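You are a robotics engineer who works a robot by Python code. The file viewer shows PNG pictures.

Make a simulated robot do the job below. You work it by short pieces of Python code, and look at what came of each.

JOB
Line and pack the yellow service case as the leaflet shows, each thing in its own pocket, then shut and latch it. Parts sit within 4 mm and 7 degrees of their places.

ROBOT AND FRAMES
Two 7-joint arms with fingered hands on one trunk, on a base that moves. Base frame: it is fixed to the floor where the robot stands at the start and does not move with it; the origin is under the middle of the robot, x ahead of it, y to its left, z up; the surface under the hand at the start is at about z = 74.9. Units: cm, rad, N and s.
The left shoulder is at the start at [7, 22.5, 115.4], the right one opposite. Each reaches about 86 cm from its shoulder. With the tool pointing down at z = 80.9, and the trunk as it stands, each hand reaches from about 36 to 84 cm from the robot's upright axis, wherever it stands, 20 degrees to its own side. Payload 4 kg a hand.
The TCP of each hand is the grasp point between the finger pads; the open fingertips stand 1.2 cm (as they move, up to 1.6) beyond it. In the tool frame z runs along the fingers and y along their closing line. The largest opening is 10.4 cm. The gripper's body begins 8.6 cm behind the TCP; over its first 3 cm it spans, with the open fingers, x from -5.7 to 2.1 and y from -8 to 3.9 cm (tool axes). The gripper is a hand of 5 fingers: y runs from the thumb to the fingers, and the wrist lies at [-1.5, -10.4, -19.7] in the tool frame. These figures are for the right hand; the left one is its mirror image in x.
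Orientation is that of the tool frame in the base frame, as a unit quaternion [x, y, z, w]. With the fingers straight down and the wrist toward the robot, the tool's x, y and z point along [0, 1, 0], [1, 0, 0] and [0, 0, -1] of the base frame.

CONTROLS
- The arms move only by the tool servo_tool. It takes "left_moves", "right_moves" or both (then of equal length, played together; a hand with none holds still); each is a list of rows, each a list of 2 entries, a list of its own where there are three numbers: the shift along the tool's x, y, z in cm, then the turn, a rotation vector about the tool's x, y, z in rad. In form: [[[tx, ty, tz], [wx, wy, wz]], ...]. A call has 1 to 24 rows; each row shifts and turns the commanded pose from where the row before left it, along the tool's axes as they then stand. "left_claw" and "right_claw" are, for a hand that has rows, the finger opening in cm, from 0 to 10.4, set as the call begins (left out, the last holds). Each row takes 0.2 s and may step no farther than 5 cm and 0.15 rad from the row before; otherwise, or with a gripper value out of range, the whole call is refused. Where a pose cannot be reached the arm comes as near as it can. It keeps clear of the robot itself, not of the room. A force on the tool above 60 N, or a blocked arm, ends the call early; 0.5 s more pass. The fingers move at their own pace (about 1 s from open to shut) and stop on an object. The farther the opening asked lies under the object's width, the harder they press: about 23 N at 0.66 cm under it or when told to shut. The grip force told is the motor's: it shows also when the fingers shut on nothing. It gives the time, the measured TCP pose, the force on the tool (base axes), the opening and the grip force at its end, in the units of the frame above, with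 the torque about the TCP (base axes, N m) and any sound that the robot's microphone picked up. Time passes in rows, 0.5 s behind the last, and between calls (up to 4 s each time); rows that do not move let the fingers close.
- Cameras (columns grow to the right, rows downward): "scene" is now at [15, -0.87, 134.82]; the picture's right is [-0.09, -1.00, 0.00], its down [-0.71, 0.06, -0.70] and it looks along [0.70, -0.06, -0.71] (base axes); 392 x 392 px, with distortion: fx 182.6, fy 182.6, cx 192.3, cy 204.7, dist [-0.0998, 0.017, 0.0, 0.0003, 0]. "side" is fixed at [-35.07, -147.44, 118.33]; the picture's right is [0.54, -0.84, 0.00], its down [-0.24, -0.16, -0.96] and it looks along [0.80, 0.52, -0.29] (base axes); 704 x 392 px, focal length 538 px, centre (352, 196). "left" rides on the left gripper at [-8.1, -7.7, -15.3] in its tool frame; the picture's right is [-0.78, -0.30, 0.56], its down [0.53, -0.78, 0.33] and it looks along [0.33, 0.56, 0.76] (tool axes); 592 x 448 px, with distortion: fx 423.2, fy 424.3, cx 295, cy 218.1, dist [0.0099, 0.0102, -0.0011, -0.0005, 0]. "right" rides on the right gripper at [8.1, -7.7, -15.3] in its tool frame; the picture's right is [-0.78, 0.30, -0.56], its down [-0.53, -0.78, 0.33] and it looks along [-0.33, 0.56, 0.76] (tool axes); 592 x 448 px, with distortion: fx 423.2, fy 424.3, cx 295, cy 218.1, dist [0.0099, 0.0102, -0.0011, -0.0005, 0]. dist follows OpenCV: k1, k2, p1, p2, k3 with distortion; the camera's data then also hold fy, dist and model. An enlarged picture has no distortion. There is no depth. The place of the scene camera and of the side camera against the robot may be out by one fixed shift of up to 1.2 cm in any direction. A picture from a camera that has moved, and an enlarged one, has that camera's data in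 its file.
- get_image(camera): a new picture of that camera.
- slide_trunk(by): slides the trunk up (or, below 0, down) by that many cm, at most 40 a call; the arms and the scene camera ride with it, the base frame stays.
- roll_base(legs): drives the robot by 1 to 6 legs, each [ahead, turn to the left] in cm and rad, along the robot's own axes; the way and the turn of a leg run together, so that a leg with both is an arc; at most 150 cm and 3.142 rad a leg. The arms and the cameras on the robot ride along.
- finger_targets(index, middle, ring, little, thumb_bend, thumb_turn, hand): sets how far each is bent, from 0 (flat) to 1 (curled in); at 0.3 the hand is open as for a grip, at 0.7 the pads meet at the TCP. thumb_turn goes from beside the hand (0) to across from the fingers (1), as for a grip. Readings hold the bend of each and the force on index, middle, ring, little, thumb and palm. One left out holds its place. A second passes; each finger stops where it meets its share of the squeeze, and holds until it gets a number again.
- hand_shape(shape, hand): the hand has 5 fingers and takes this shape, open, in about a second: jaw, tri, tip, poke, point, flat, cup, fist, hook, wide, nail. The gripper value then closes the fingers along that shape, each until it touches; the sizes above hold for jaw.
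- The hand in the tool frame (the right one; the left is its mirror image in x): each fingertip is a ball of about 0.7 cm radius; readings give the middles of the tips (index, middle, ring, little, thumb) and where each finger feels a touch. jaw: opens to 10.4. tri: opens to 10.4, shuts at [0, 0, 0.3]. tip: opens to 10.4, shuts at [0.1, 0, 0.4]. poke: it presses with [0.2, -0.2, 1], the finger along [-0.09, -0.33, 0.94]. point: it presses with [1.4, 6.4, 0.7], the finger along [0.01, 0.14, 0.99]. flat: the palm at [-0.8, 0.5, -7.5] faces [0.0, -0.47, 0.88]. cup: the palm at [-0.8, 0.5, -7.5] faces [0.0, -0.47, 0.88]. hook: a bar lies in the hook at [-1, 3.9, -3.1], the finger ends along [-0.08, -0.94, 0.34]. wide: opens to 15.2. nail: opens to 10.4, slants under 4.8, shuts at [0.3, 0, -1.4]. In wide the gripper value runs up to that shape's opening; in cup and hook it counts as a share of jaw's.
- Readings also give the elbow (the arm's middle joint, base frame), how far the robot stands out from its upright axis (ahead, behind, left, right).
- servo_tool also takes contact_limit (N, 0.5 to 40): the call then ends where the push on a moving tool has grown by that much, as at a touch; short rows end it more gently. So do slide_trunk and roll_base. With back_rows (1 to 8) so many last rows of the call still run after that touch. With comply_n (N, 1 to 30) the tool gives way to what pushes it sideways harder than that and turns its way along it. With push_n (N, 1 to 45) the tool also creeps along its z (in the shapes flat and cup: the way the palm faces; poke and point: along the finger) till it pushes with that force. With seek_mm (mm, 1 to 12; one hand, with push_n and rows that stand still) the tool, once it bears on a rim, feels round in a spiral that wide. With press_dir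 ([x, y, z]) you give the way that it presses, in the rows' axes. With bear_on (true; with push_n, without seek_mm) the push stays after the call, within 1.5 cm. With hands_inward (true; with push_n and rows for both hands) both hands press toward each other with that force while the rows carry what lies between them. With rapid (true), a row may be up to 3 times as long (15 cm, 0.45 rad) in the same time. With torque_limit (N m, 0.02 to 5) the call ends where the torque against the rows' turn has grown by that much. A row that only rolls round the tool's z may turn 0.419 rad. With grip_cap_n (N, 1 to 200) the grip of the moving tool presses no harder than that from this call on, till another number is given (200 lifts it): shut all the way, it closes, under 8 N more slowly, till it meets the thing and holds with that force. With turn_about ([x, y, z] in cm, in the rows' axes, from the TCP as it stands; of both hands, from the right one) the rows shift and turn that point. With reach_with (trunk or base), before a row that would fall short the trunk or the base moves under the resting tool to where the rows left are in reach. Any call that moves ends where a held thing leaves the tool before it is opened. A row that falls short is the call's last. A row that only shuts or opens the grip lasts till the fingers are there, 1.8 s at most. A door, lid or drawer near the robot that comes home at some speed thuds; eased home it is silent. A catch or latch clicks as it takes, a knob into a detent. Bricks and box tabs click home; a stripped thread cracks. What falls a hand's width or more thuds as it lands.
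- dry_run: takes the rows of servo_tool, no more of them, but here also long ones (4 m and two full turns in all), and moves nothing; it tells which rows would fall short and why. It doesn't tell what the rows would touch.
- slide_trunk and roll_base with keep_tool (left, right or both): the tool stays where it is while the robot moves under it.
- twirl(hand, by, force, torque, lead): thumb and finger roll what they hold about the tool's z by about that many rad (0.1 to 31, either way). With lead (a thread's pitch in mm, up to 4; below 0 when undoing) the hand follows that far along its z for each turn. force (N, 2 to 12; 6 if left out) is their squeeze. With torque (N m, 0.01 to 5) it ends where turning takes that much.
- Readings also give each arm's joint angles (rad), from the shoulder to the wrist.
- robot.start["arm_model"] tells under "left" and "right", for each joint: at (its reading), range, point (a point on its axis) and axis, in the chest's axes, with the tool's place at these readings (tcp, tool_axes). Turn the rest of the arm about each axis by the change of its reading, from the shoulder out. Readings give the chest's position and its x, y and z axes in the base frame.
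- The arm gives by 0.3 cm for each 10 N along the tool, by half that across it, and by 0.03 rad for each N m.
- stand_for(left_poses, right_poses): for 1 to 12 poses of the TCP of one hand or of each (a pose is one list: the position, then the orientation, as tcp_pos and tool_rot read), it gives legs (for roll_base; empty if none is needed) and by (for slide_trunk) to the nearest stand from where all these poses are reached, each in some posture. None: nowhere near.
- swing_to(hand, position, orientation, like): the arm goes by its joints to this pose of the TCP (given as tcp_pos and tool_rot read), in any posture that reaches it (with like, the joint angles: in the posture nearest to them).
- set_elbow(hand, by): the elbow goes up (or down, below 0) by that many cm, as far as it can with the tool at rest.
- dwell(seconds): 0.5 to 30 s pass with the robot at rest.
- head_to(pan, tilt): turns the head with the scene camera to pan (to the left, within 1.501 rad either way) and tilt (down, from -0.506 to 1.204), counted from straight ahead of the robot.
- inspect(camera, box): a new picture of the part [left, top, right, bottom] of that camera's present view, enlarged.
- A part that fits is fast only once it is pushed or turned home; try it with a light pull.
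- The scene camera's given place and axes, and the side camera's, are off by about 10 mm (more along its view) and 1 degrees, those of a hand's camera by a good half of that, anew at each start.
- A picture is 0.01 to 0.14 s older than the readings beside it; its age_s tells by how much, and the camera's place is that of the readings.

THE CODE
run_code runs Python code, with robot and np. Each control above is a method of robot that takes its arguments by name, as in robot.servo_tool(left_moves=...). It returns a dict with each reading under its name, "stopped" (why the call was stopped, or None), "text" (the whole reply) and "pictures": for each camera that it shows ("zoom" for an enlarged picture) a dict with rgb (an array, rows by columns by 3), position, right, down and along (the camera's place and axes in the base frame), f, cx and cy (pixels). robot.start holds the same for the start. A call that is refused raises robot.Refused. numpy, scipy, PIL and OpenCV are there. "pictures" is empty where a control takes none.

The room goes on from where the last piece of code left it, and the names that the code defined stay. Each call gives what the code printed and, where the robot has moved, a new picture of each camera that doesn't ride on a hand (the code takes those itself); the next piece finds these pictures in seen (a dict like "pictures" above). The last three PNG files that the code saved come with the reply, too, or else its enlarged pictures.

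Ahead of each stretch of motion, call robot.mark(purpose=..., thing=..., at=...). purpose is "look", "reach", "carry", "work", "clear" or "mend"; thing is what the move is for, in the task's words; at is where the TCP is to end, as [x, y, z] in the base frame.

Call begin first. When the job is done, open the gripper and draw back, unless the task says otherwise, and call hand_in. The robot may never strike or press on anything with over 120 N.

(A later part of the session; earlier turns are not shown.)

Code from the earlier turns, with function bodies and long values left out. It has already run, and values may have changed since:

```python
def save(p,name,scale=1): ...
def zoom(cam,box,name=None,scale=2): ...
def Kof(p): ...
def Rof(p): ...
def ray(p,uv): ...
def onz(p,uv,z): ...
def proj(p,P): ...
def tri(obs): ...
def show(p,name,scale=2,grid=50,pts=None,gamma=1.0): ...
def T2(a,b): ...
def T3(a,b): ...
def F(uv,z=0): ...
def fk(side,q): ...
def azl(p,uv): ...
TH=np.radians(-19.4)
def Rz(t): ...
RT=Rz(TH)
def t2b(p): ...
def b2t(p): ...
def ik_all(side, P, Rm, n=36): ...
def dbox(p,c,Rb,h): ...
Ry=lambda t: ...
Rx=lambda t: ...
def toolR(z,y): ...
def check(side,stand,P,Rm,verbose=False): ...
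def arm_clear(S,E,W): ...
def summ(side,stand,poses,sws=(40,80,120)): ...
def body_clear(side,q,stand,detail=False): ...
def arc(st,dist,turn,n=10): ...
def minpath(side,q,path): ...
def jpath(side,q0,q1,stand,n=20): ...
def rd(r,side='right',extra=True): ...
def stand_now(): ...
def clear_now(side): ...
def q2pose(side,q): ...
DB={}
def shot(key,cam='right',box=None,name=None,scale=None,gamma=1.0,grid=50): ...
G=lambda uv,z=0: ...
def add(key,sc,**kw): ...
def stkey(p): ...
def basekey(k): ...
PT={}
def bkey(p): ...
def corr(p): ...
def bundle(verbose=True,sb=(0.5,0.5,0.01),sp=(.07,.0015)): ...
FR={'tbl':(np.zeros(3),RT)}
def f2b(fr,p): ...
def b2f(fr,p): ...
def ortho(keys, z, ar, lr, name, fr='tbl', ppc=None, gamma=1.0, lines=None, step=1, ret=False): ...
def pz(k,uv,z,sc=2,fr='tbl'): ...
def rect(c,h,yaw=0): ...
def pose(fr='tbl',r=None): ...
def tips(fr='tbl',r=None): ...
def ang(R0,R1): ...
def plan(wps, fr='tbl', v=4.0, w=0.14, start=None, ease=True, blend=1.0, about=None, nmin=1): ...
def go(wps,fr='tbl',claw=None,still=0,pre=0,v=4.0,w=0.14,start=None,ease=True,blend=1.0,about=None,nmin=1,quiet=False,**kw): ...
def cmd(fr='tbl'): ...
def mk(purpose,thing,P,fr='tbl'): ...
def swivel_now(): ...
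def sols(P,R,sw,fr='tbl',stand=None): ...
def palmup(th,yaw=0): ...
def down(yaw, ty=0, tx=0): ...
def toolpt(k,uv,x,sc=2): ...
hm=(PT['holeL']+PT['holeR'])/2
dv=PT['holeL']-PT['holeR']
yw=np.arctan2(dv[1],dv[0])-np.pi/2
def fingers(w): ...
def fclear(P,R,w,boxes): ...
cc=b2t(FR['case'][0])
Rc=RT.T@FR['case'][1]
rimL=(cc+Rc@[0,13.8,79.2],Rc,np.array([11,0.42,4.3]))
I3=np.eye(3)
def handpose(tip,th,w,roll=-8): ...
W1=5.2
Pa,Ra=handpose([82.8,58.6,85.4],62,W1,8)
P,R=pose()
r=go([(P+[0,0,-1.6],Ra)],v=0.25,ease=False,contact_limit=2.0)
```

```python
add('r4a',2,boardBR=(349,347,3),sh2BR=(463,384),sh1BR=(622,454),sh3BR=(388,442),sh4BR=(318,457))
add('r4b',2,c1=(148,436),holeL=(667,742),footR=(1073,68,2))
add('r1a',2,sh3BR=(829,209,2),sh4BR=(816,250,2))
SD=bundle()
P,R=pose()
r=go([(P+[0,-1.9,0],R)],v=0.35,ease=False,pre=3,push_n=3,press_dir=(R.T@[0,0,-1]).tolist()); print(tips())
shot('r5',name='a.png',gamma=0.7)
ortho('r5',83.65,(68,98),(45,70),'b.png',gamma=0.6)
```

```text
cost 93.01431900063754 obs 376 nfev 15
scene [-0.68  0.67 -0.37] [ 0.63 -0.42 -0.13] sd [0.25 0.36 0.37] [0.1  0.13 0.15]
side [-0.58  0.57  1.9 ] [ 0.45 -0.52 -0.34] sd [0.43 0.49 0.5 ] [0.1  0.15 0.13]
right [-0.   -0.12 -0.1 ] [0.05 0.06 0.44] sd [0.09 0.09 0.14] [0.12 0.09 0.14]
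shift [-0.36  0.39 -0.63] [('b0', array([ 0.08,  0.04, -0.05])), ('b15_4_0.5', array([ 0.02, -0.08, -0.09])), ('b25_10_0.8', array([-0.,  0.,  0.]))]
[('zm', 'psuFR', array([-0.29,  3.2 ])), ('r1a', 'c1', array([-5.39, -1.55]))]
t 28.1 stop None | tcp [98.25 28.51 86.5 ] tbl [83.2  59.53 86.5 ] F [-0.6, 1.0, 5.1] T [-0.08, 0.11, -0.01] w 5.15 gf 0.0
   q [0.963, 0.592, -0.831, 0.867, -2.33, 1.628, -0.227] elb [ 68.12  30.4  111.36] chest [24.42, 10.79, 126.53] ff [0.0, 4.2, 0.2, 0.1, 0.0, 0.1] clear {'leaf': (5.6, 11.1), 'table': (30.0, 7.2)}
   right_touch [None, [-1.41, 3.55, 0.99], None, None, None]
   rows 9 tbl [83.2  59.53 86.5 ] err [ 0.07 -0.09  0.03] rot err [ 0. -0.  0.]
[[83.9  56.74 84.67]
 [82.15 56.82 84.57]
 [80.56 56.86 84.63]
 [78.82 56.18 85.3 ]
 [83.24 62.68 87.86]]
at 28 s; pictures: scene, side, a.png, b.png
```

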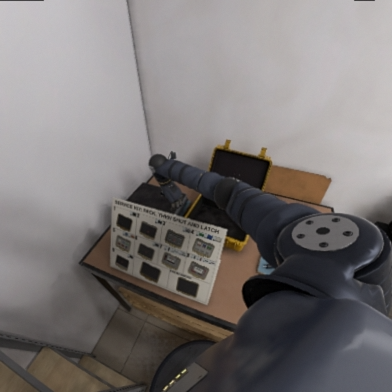

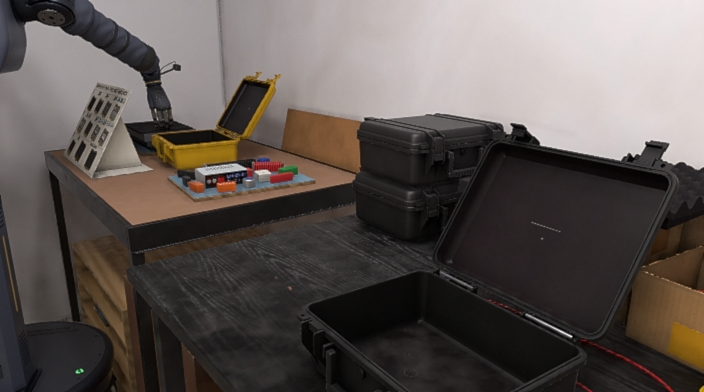

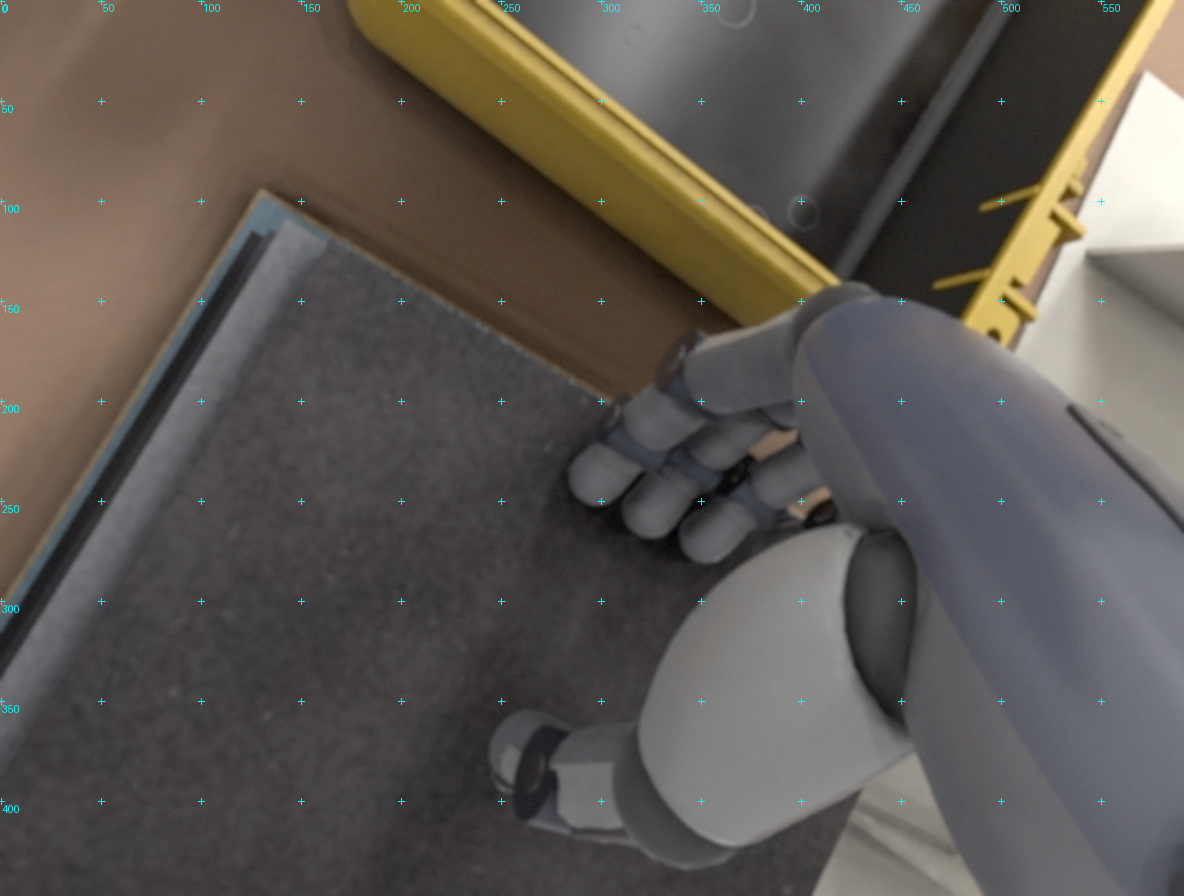

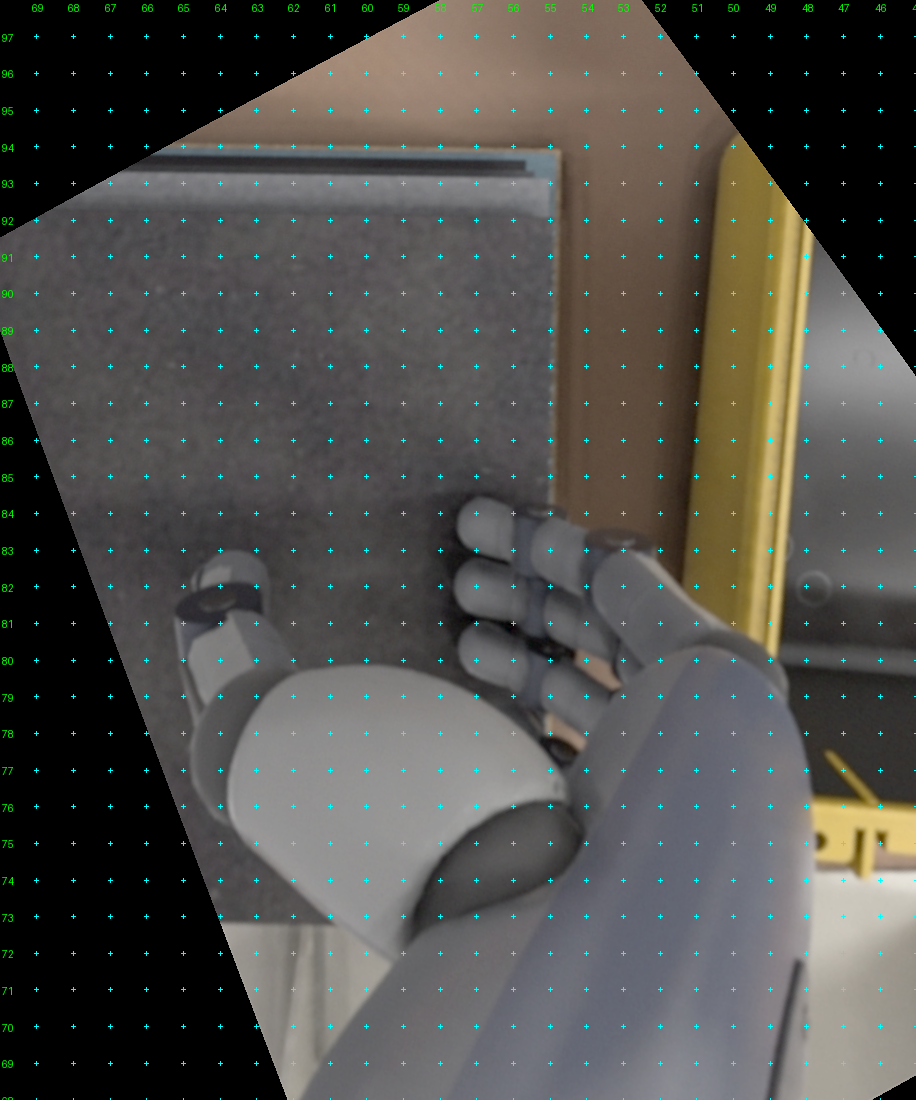

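```python
Pb,Rb=handpose([82.3,53.7,85.1],62,10.4,8)
bx={'rim':rimL,'s1':(np.array([82.4,55+12.85,83.27]),I3,np.array([9.85,12.85,.38])),'s2':(np.array([83.6,54.95+12.85,79.3]),I3,np.array([9.85,12.85,3.55]))}
for dz in (0,-2,-4,-5.8): print(fclear(Pb+[0,0,dz],Rb,10.4,bx))
mk('mend','base foam pad: slide it with the thumb pad',Pb-[0,0,6])
r=go([(Pb+[0,0,0.2],Rb)],v=1.0,quiet=True)
r=go([(Pb+[0,0,-4.2],Rb)],claw=10.4,pre=3,v=1.5,quiet=True); print(tips())
P,R=pose()
r=go([(Pb+[0,0,-7],Rb)],v=0.3,ease=False,contact_limit=2.0); print(tips(),r['right_fingertips'])
```

```text
{'rim': (4.03, 'ri'), 's1': (1.17, 'mi'), 's2': (1.79, 'mi')}
{'rim': (3.24, 'li'), 's1': (0.56, 'mi'), 's2': (0.52, 'mi')}
{'rim': (3.06, 'li'), 's1': (0.47, 'in'), 's2': (0.47, 'in')}
{'rim': (2.79, 'mi'), 's1': (0.47, 'th'), 's2': (0.42, 'in')}
t 29.3 stop None | tcp [97.54 27.94 88.27] tbl [82.72 58.75 88.27] F [0.9, 0.6, 0.9] T [-0.01, -0.01, -0.01] w 5.16 gf 0.0
   rows 4 tbl [82.72 58.75 88.27] err [-0.02  0.06 -0.21] rot err [-0.11  0.07  0.34]
t 35.9 stop None | tcp [97.55 27.8  84.15] tbl [82.78 58.62 84.15] F [-0.2, 0.4, 0.4] T [0.04, 0.01, 0.0] w 9.72 gf 0.1
   rows 7 tbl [82.78 58.62 84.15] err [ 0.04 -0.07  0.07] rot err [0.26 0.14 0.25]
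[[83.41 53.65 81.25]
 [81.8  53.67 80.88]
 [79.93 53.58 80.82]
 [78.26 52.96 82.58]
 [82.83 64.02 86.93]]
t 38.5 stop stopped in row 10 (right hand): the force on the tool changed by as much as was asked; the commanded pose now lies on the row's line, as far along as the tool got | tcp [97.63 27.78 81.78] tbl [82.86 58.63 81.78] F [0.5, 0.7, 1.8] T [0.03, -0.05, -0.04] w 9.78 gf 0.0
   q [0.908, 0.569, -0.857, 0.812, -2.328, 1.525, -0.227] elb [ 67.25  30.32 109.74] chest [24.41, 10.76, 126.43] ff [0.0, 0.0, 0.0, 0.0, 1.5, 0.1] clear {'leaf': (3.8, 11.0), 'table': (25.3, 2.5)}
   right_touch [None, None, None, None, [-0.18, -5.72, 0.75]]
   rows 10 tbl [82.86 58.63 81.78] err [ 0.12 -0.06  0.5 ] rot err [ 0.08 -0.02 -0.15]
[[83.47 53.64 78.9 ]
 [81.85 53.67 78.53]
 [79.99 53.6  78.46]
 [78.3  52.99 80.22]
 [82.94 64.03 84.55]] [[0.59, 5.76, 0.28], [-1.06, 5.91, 0.39], [-2.91, 6.01, 0.15], [-4.32, 5.72, -1.9], [0.05, -6.07, 0.11]]
at 39 s; pictures: scene, side
```

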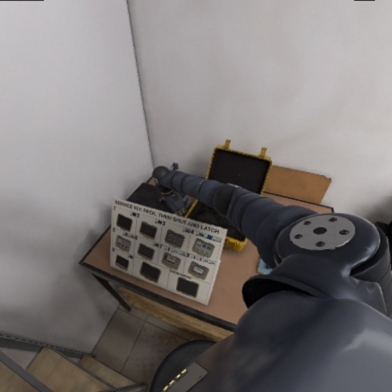

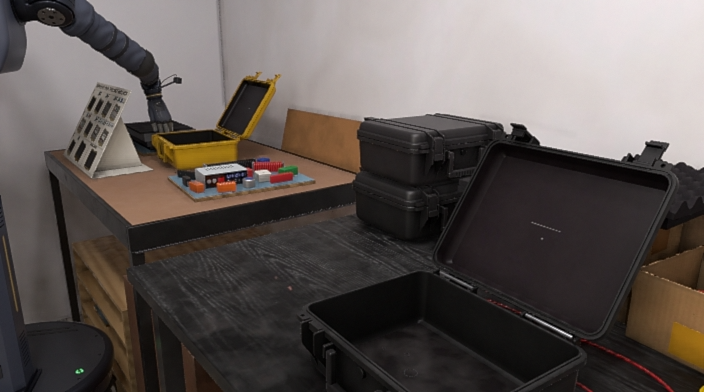

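```python
P,R=pose()
mk('work','base foam pad: slide it to overhang',P+[0,-1.9,0])
r=go([(P+[0,-1.9,0],R)],v=0.35,ease=False,pre=2,push_n=3,press_dir=(R.T@[0,0,-1]).tolist()); print(tips(),swivel_now())
shot('r6',name='a.png',gamma=0.7)
ortho('r6',83.65,(68,98),(45,70),'b.png',gamma=0.6)
```

```text
t 40.7 stop None | tcp [96.81 26.23 81.58] tbl [82.6  56.9  81.58] F [-0.1, 3.0, 3.2] T [0.13, -0.05, -0.05] w 9.41 gf 0.1
   q [0.853, 0.634, -0.846, 0.929, -2.307, 1.543, -0.188] elb [ 68.38  28.15 109.4 ] chest [24.43, 10.78, 126.43] ff [0.0, 1.9, 0.1, 0.0, 2.8, 0.0] clear {'leaf': (3.8, 10.9), 'table': (25.2, 2.4)}
   right_touch [None, [-1.1, 6.95, -4.81], None, None, [-0.1, -5.59, 0.59]]
   rows 8 tbl [82.6  56.9  81.58] err [-0.26  0.17 -0.2 ] rot err [ 0.25  0.06 -0.1 ]
[[83.2  51.92 78.67]
 [81.57 52.08 78.38]
 [79.72 51.88 78.24]
 [78.03 51.28 80.  ]
 [82.57 62.14 84.31]] (63.10454590512833, 59.01984528201242)
at 41 s; pictures: scene, side, a.png, b.png
```

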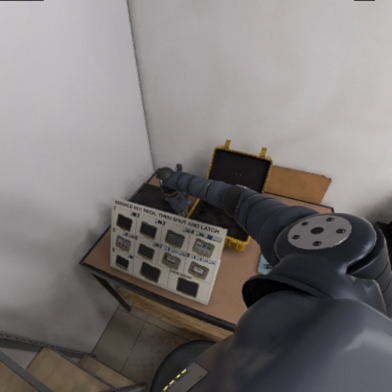

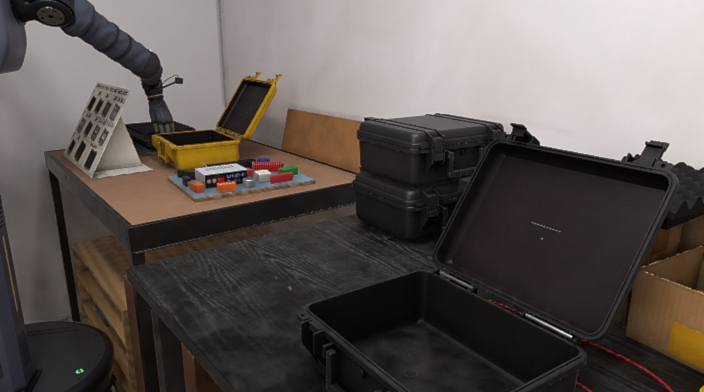

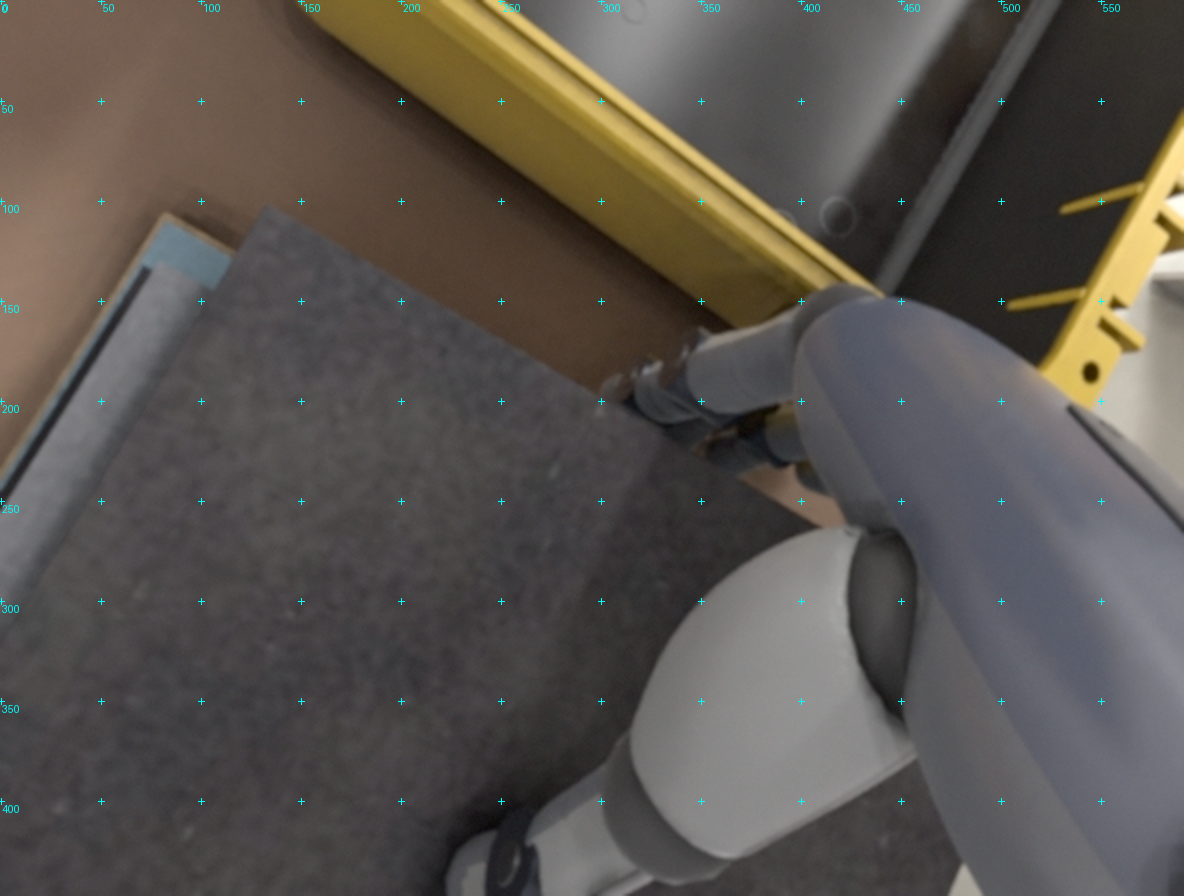

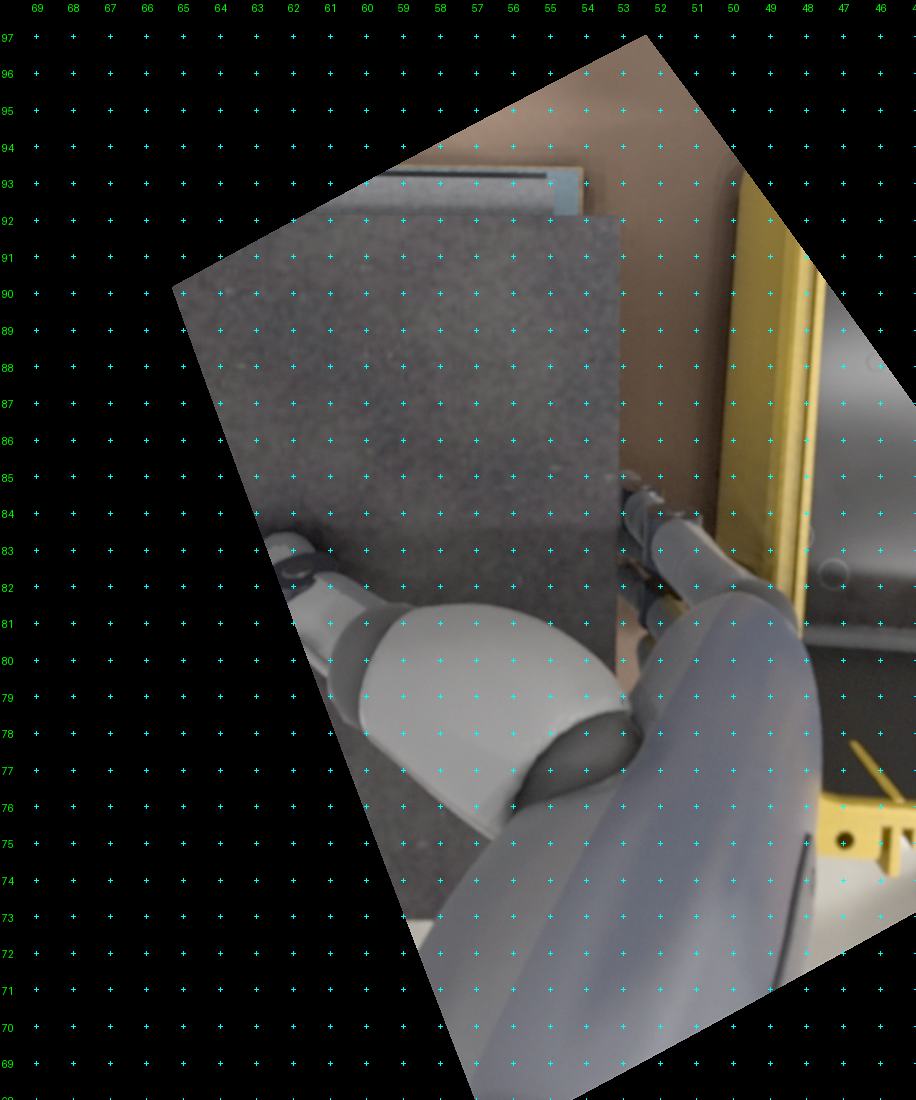

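```python
for n,uv,x in [('mid PIP',(866,626),-1.95),('mid DIP',(828,696),-1.95),('ring PIP',(866,626),-3.6),('ring DIP',(828,696),-3.6),('lit PIP',(843,606),-5.1),('lit DIP',(828,661),-5.1),('ix PIP',(806,602),-0.2),('ix DIP',(780,663),-0.2)]: print(n,toolpt('d3',uv,x))
P,R=pose()
mk('reach','base foam pad: fingers under its edge',P+[0,0.1,1.0])
r=go([(P+[0,0.1,1.0],R)],v=0.6,quiet=True); print(tips())
r=rd(robot.finger_targets(index=0.45,middle=0.475,ring=0.48,hand='right')); print(tips(),r['right_fingertips'],r['right_bend'])
shot('r7',name='a.png',gamma=0.6)
shot('s7','scene',[140,165,205,230],name='b.png',gamma=0.5)
```

```text
mid PIP [-1.95  5.37 -3.13]
mid DIP [-1.95  4.56 -0.45]
ring PIP [-3.6   4.82 -3.44]
ring DIP [-3.6   4.01 -0.79]
lit PIP [-5.1   3.42 -4.24]
lit DIP [-5.1   3.29 -2.28]
ix PIP [-0.2   3.76 -3.21]
ix DIP [-0.2   3.28 -0.92]
t 41.8 stop None | tcp [96.88 26.03 82.56] tbl [82.73 56.73 82.56] F [0.0, -0.4, -1.2] T [0.04, -0.01, 0.0] w 10.23 gf 0.2
   right_touch [None, [-1.17, 7.14, -4.52], None, None, None]
   rows 3 tbl [82.73 56.73 82.56] err [ 0.13 -0.27 -0.02] rot err [-0.48  0.05 -0.  ]
[[83.33 51.73 79.7 ]
 [81.69 51.64 79.31]
 [79.84 51.69 79.27]
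 [78.16 51.1  81.03]
 [82.81 62.11 85.2 ]]
t 43.0 stop None | tcp [96.87 26.06 82.59] tbl [82.71 56.76 82.59] F [-0.5, -0.4, -0.7] T [0.0, -0.01, -0.03] w 9.48 gf 0.1
   q [0.864, 0.644, -0.846, 0.944, -2.304, 1.566, -0.187] elb [ 68.69  28.23 109.7 ] chest [24.46, 10.76, 126.43] ff [0.0, 0.1, 0.1, 0.0, 0.1, 0.0] clear {'leaf': (4.3, 10.9), 'table': (26.1, 3.3)}
[[83.4  52.48 79.95]
 [81.69 52.87 79.79]
 [80.02 53.76 80.63]
 [78.14 51.12 81.05]
 [82.79 62.13 85.24]] [[0.66, 5.01, 0.42], [-1.08, 4.75, 0.5], [-2.7, 3.58, -0.05], [-4.32, 5.72, -1.9], [0.02, -5.99, 0.18]] [0.37, 0.39, 0.48, 0.3, 0.33, 0.97]
at 43 s; pictures: scene, side, a.png, b.png
```

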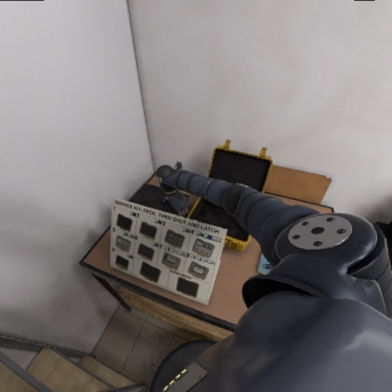

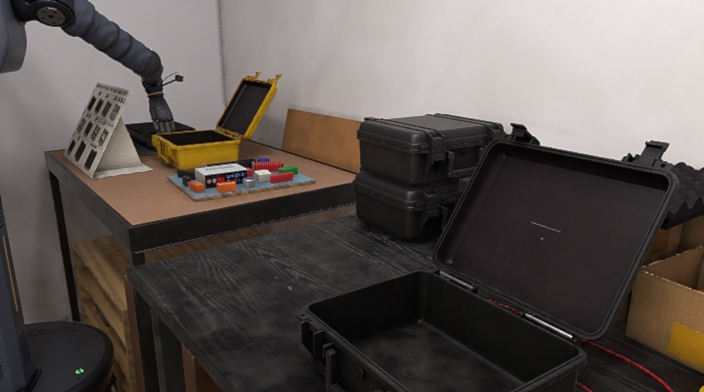

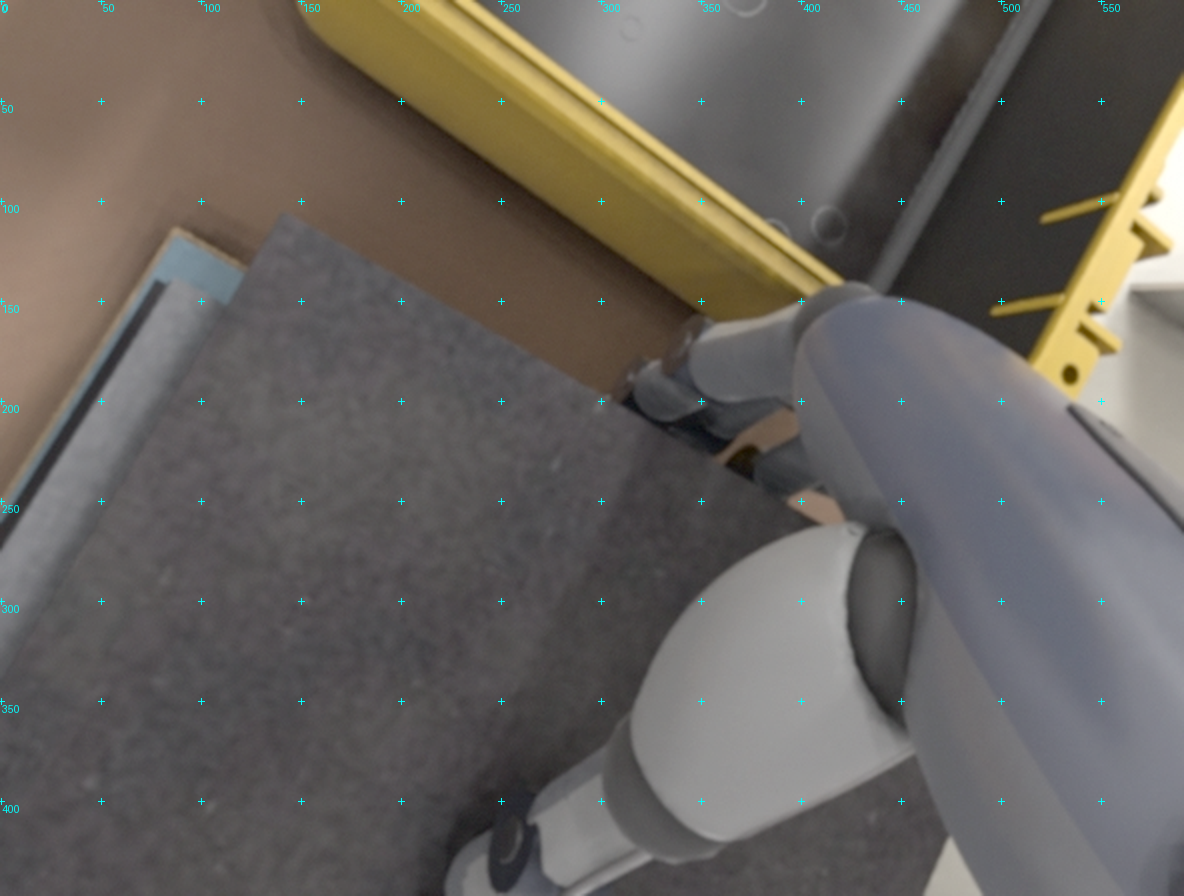

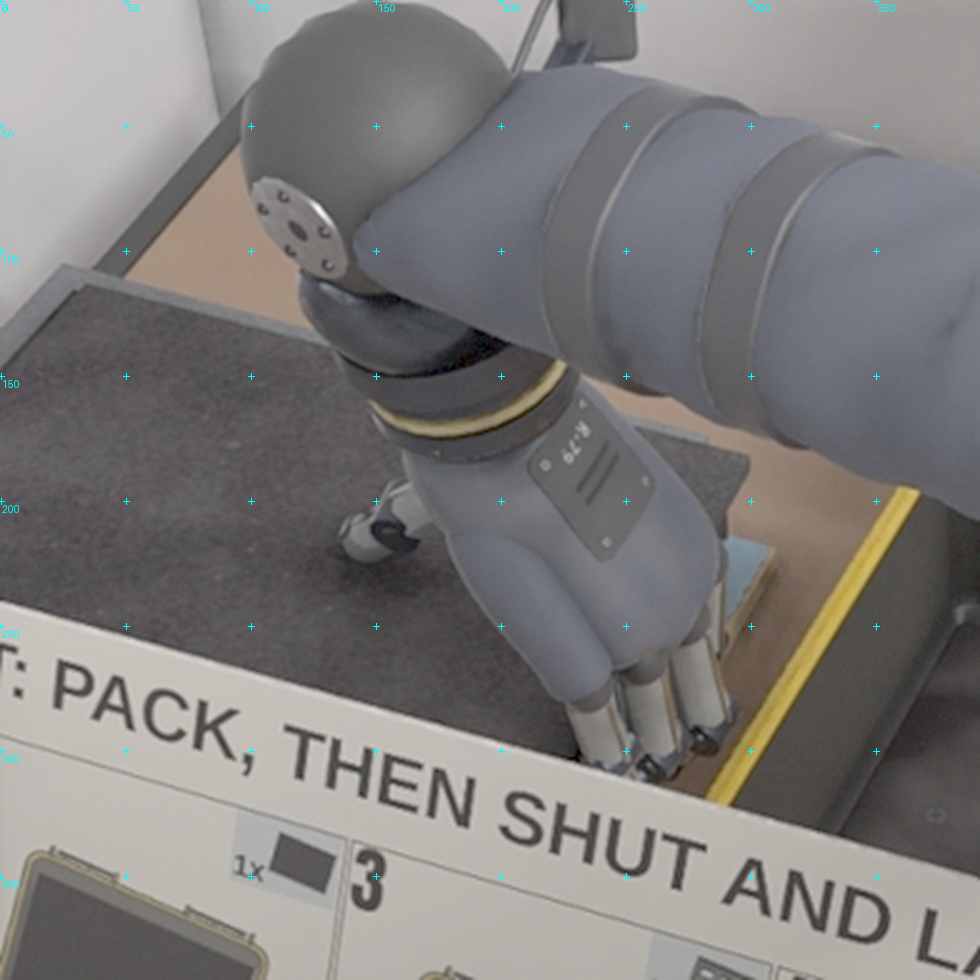

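```python
print('\n'.join(l for l in r['text'].split('\n') if not l.startswith('left')))
ortho('r7',83.65,(68,98),(45,70),'b.png',gamma=0.6)
shot('r7a',box=[270,130,450,270],name='a.png',gamma=0.5)
print(pz('r7',(1070,374),83.3),b2t(PT['holeL']))
```

```text
time_s: 43.0
right_tcp_pos: [96.87, 26.06, 82.59]
right_tool_rot: [0.951, -0.182, 0.107, -0.226]
right_contact_force: [-0.5, -0.4, -0.7]
right_mean force: [0.34, 0.29, 0.05]
right_ft_torque: [0.0, -0.01, -0.03]
right_gripper_width: 9.48
right_finger_force: 0.1
right_shape: fingers
right_bend: [0.37, 0.39, 0.48, 0.3, 0.33, 0.97]
right_finger forces: [0.0, 0.1, 0.1, 0.0, 0.1, 0.0]
right_fingertips: [[0.66, 5.01, 0.42], [-1.08, 4.75, 0.5], [-2.7, 3.58, -0.05], [-4.32, 5.72, -1.9], [0.02, -5.99, 0.18]]
right_joint angles: [0.864, 0.644, -0.846, 0.944, -2.304, 1.566, -0.187]
right_elbow: [74.17, 3.81, 109.7]
trunk travel left (down, up): [-76.0, 18.0]
robot x, y, heading: [24.59, 10.37, 0.822]
stands out: [66.9, 27.0, 31.2, 48.9]
chest position: [24.46, 10.76, 126.43]
chest axes: [[0.6819, 0.7315, -0.0001], [-0.7315, 0.6819, 0.0001], [0.0001, 0.0, 1.0]]
head pan, tilt: [-0.799, 0.801]
stops so far: 1
[74.68 46.56 83.3 ] [74.86 47.43 83.17]
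at 43 s; pictures: b.png, a.png
```

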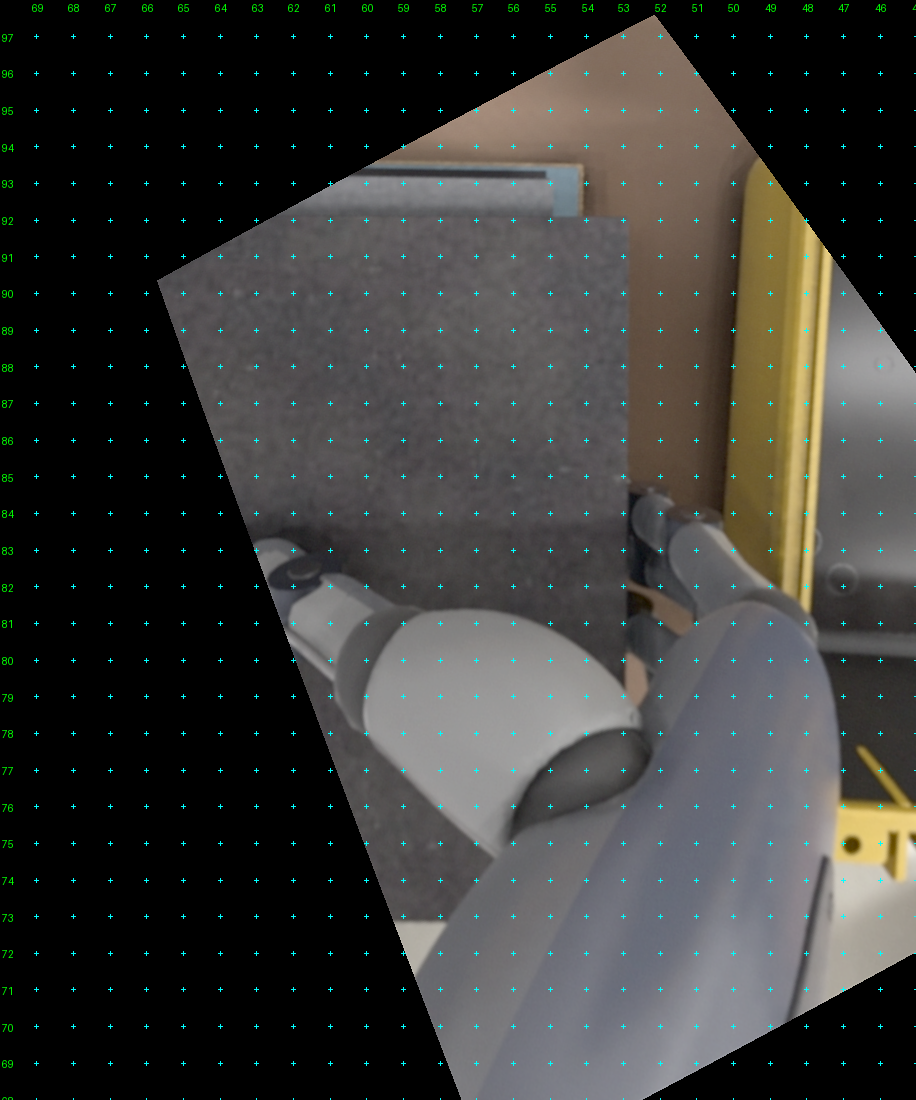

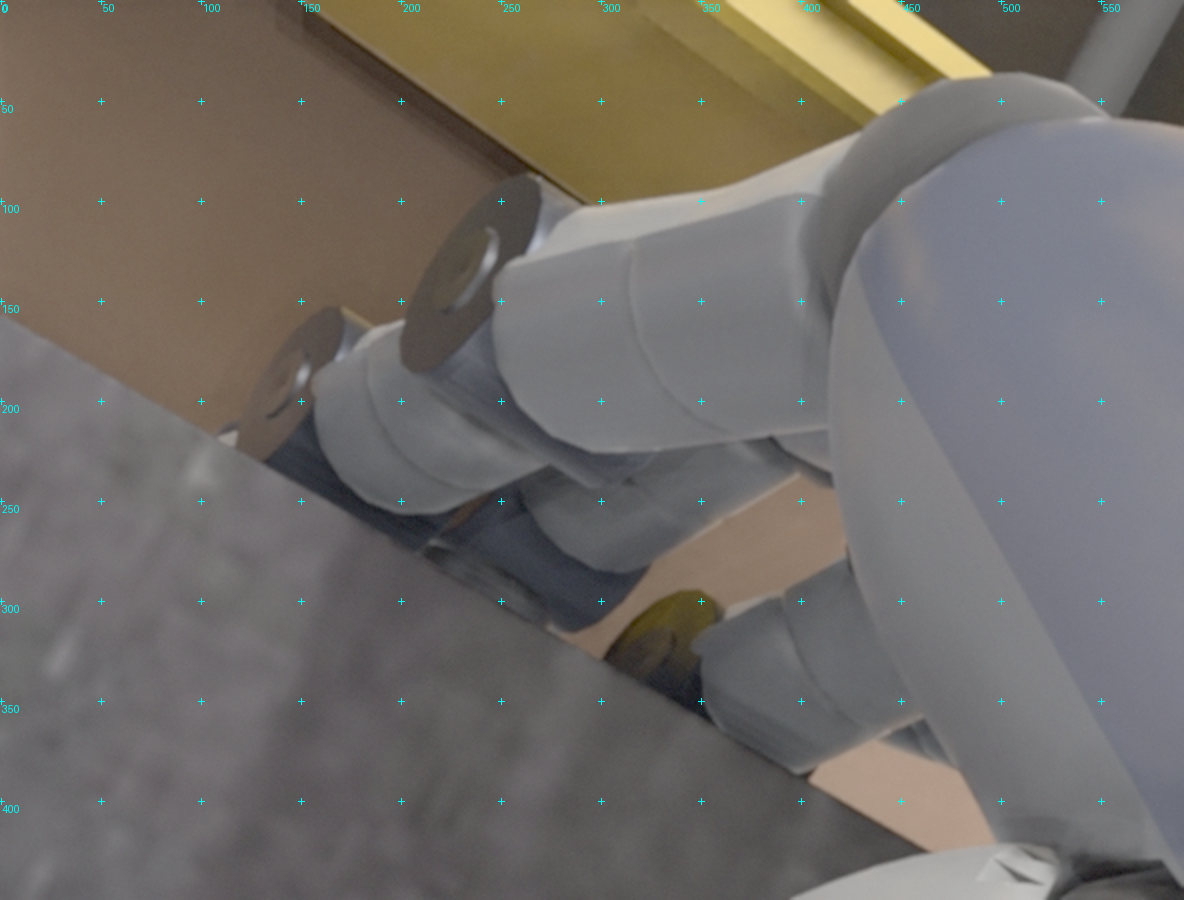

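```python
r=rd(robot.finger_targets(index=0.48,middle=0.495,ring=0.495,hand='right')); print(tips(),r['right_fingertips'],r['right_bend'])
```

```text
t 43.9 stop None | tcp [96.87 26.06 82.58] tbl [82.71 56.76 82.58] F [-1.1, 0.5, -0.1] T [-0.01, -0.02, 0.02] w 8.02 gf 0.0
   q [0.864, 0.644, -0.846, 0.944, -2.304, 1.566, -0.187] elb [ 68.69  28.23 109.7 ] chest [24.46, 10.76, 126.43] ff [0.1, 0.1, 0.0, 0.1, 0.0, 0.0] clear {'leaf': (4.3, 10.9), 'table': (26.1, 3.3)}
[[83.33 53.68 80.63]
 [81.66 54.06 80.54]
 [80.06 53.77 80.59]
 [78.14 51.12 81.06]
 [82.79 62.08 85.19]] [[0.59, 3.63, 0.37], [-1.1, 3.34, 0.4], [-2.66, 3.58, 0.0], [-4.32, 5.72, -1.9], [0.02, -5.93, 0.18]] [0.48, 0.49, 0.49, 0.3, 0.33, 0.97]
at 44 s; pictures: scene, side
```

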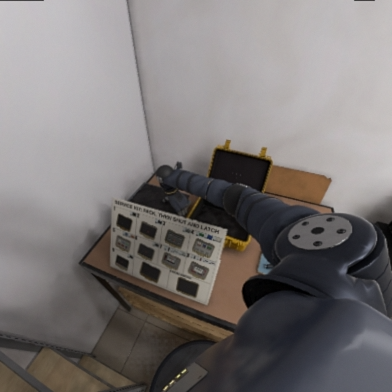

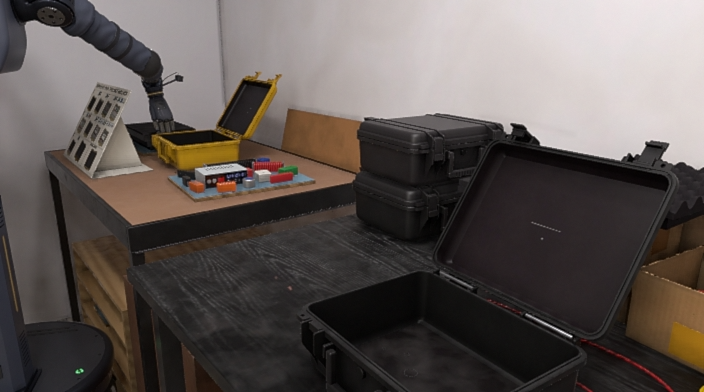

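```python
AB=np.array([-0.8,3.45,0.38])
def hp2(tip,th,roll=8,yaw=0,ab=None):
    R=palmup(th,yaw)@Ry(np.radians(roll)); return np.array(tip)-R@(AB if ab is None else ab),R
P,R=pose(); t0=P+R@AB; print(t0)
w=[hp2([t0[0],t0[1]+0.05,82.3],61),hp2([t0[0],54.15,83.7],50),hp2([t0[0],54.55,85.4],34),hp2([t0[0],55.0,87.0],18)]
mk('work','base foam pad: raise its edge',w[-1][0])
r=go(w,v=0.7,w=0.07,about=AB); print(tips(),swivel_now())
shot('r8',name='a.png',gamma=0.6)
shot('d8','side',[110,85,227,150],name='b.png',gamma=0.5)
```

```text
[81.96 53.94 80.54]
t 47.2 stop None | tcp [96.54 24.87 90.56] tbl [82.8  55.52 90.56] F [-0.6, -0.2, 0.6] T [0.0, 0.01, 0.02] w 8.05 gf 0.1
   q [0.312, 1.068, -0.497, 1.587, -2.079, 0.838, -0.03] elb [ 71.76  10.53 111.08] chest [24.45, 10.73, 126.43] ff [0.1, 0.1, 0.0, 0.0, 0.0, 0.0] clear {'leaf': (9.2, 10.5), 'table': (28.0, 8.6)}
   rows 15 tbl [82.8  55.52 90.56] err [ 0.1  -0.08  0.13] rot err [-0.07  0.05 -0.18]
[[83.43 54.67 87.02]
 [81.76 55.01 87.22]
 [80.16 54.77 87.04]
 [78.24 52.55 85.52]
 [82.85 57.53 96.14]] (75.66643312355752, 47.76378893784499)
at 47 s; pictures: scene, side, a.png, b.png
```

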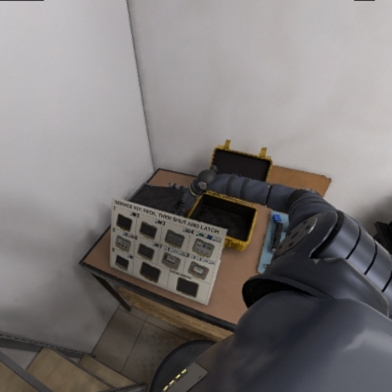

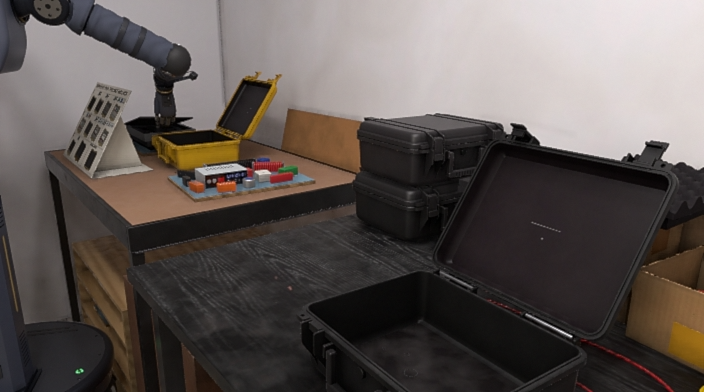

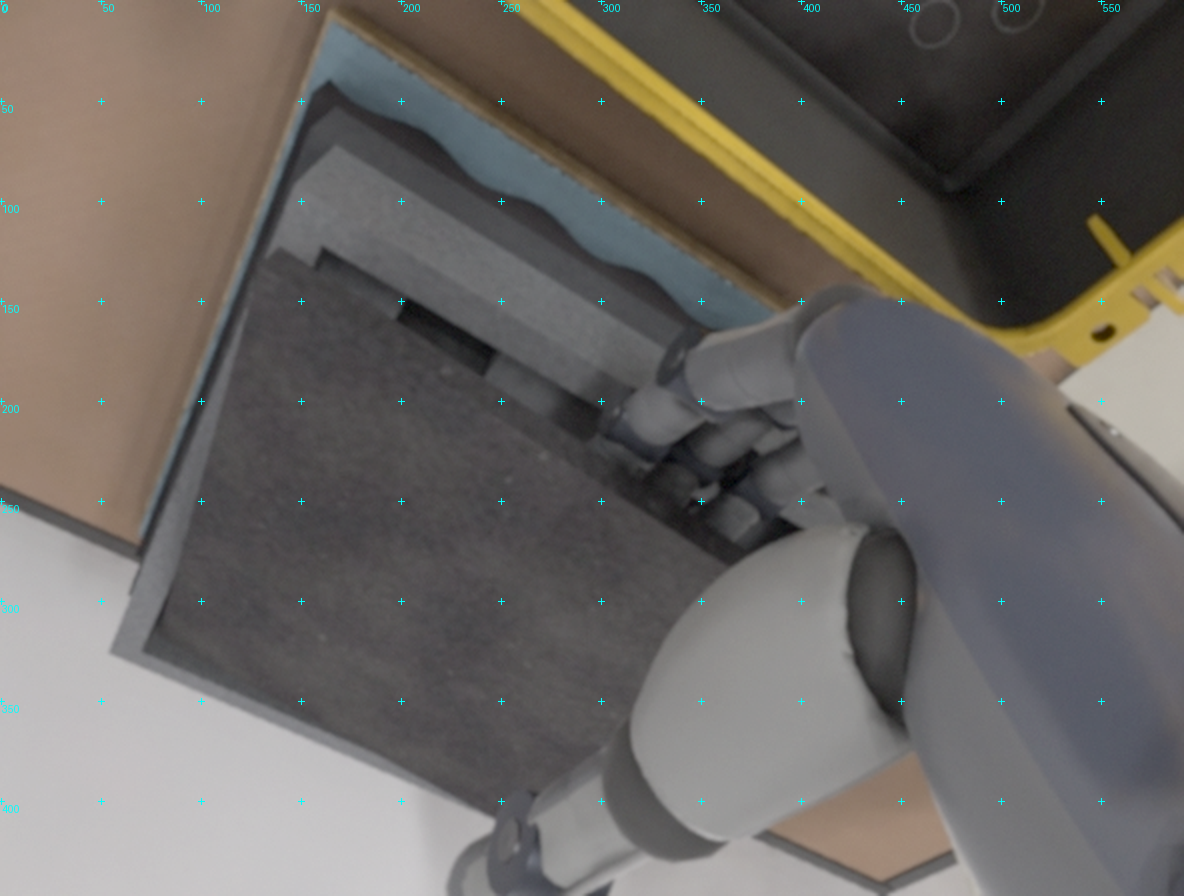

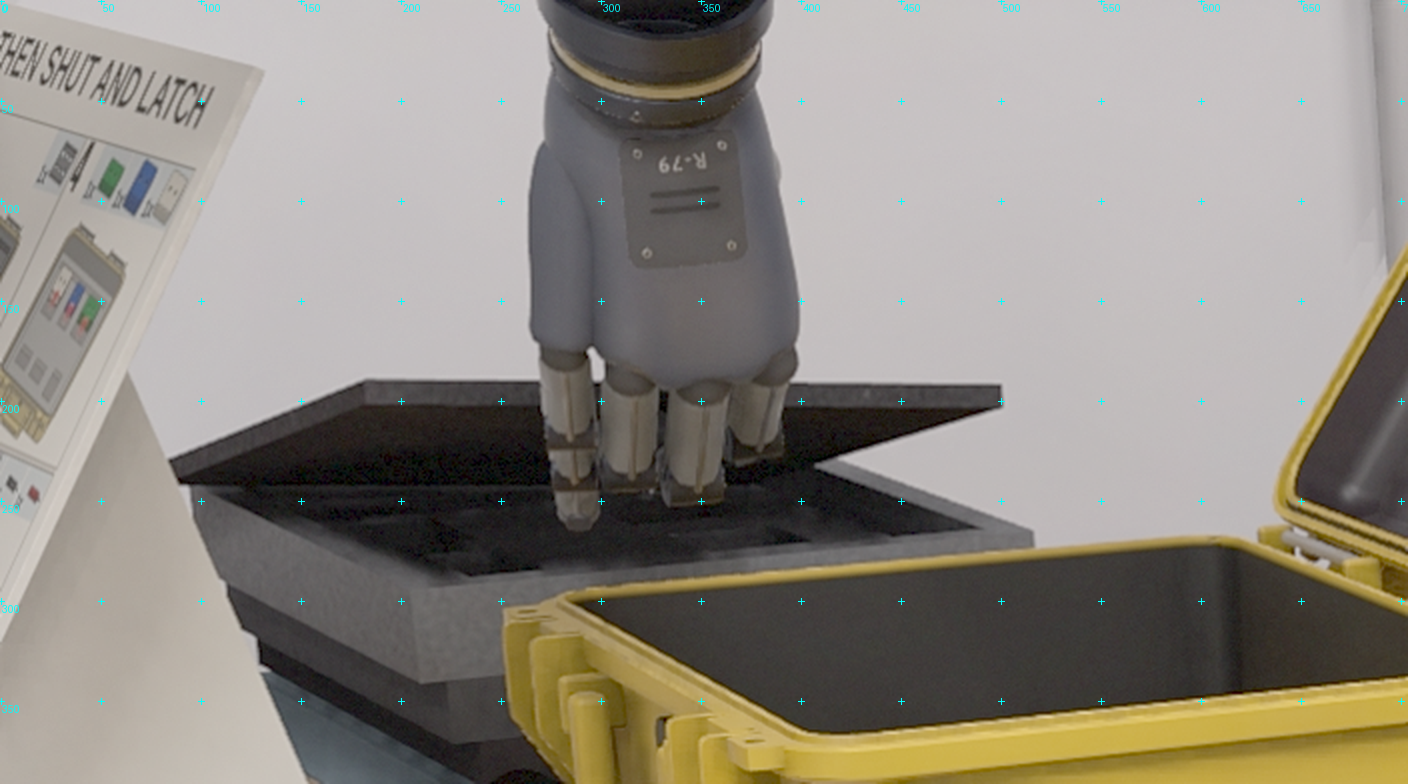

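```python
shot('r8a',box=[100,80,400,300],name='a.png',gamma=0.5)
shot('s8','scene',[128,165,208,235],name='b.png',gamma=0.5)
def T2(*obs,fr='tbl'):
    X,e=tri([(corr(DB[k]),(uv[0]/(2.5 if DB[k]['cam']=='scene' else 2)-.5,uv[1]/(2.5 if DB[k]['cam']=='scene' else 2)-.5)) for k,uv in obs]); return b2f(fr,X),e
print(T2(('d8',(1001,385)),('r8',(266,258))))
```

```text
(array([92.42, 54.02, 87.61]), [0.02, 0.02])
at 47 s; pictures: a.png, b.png
```

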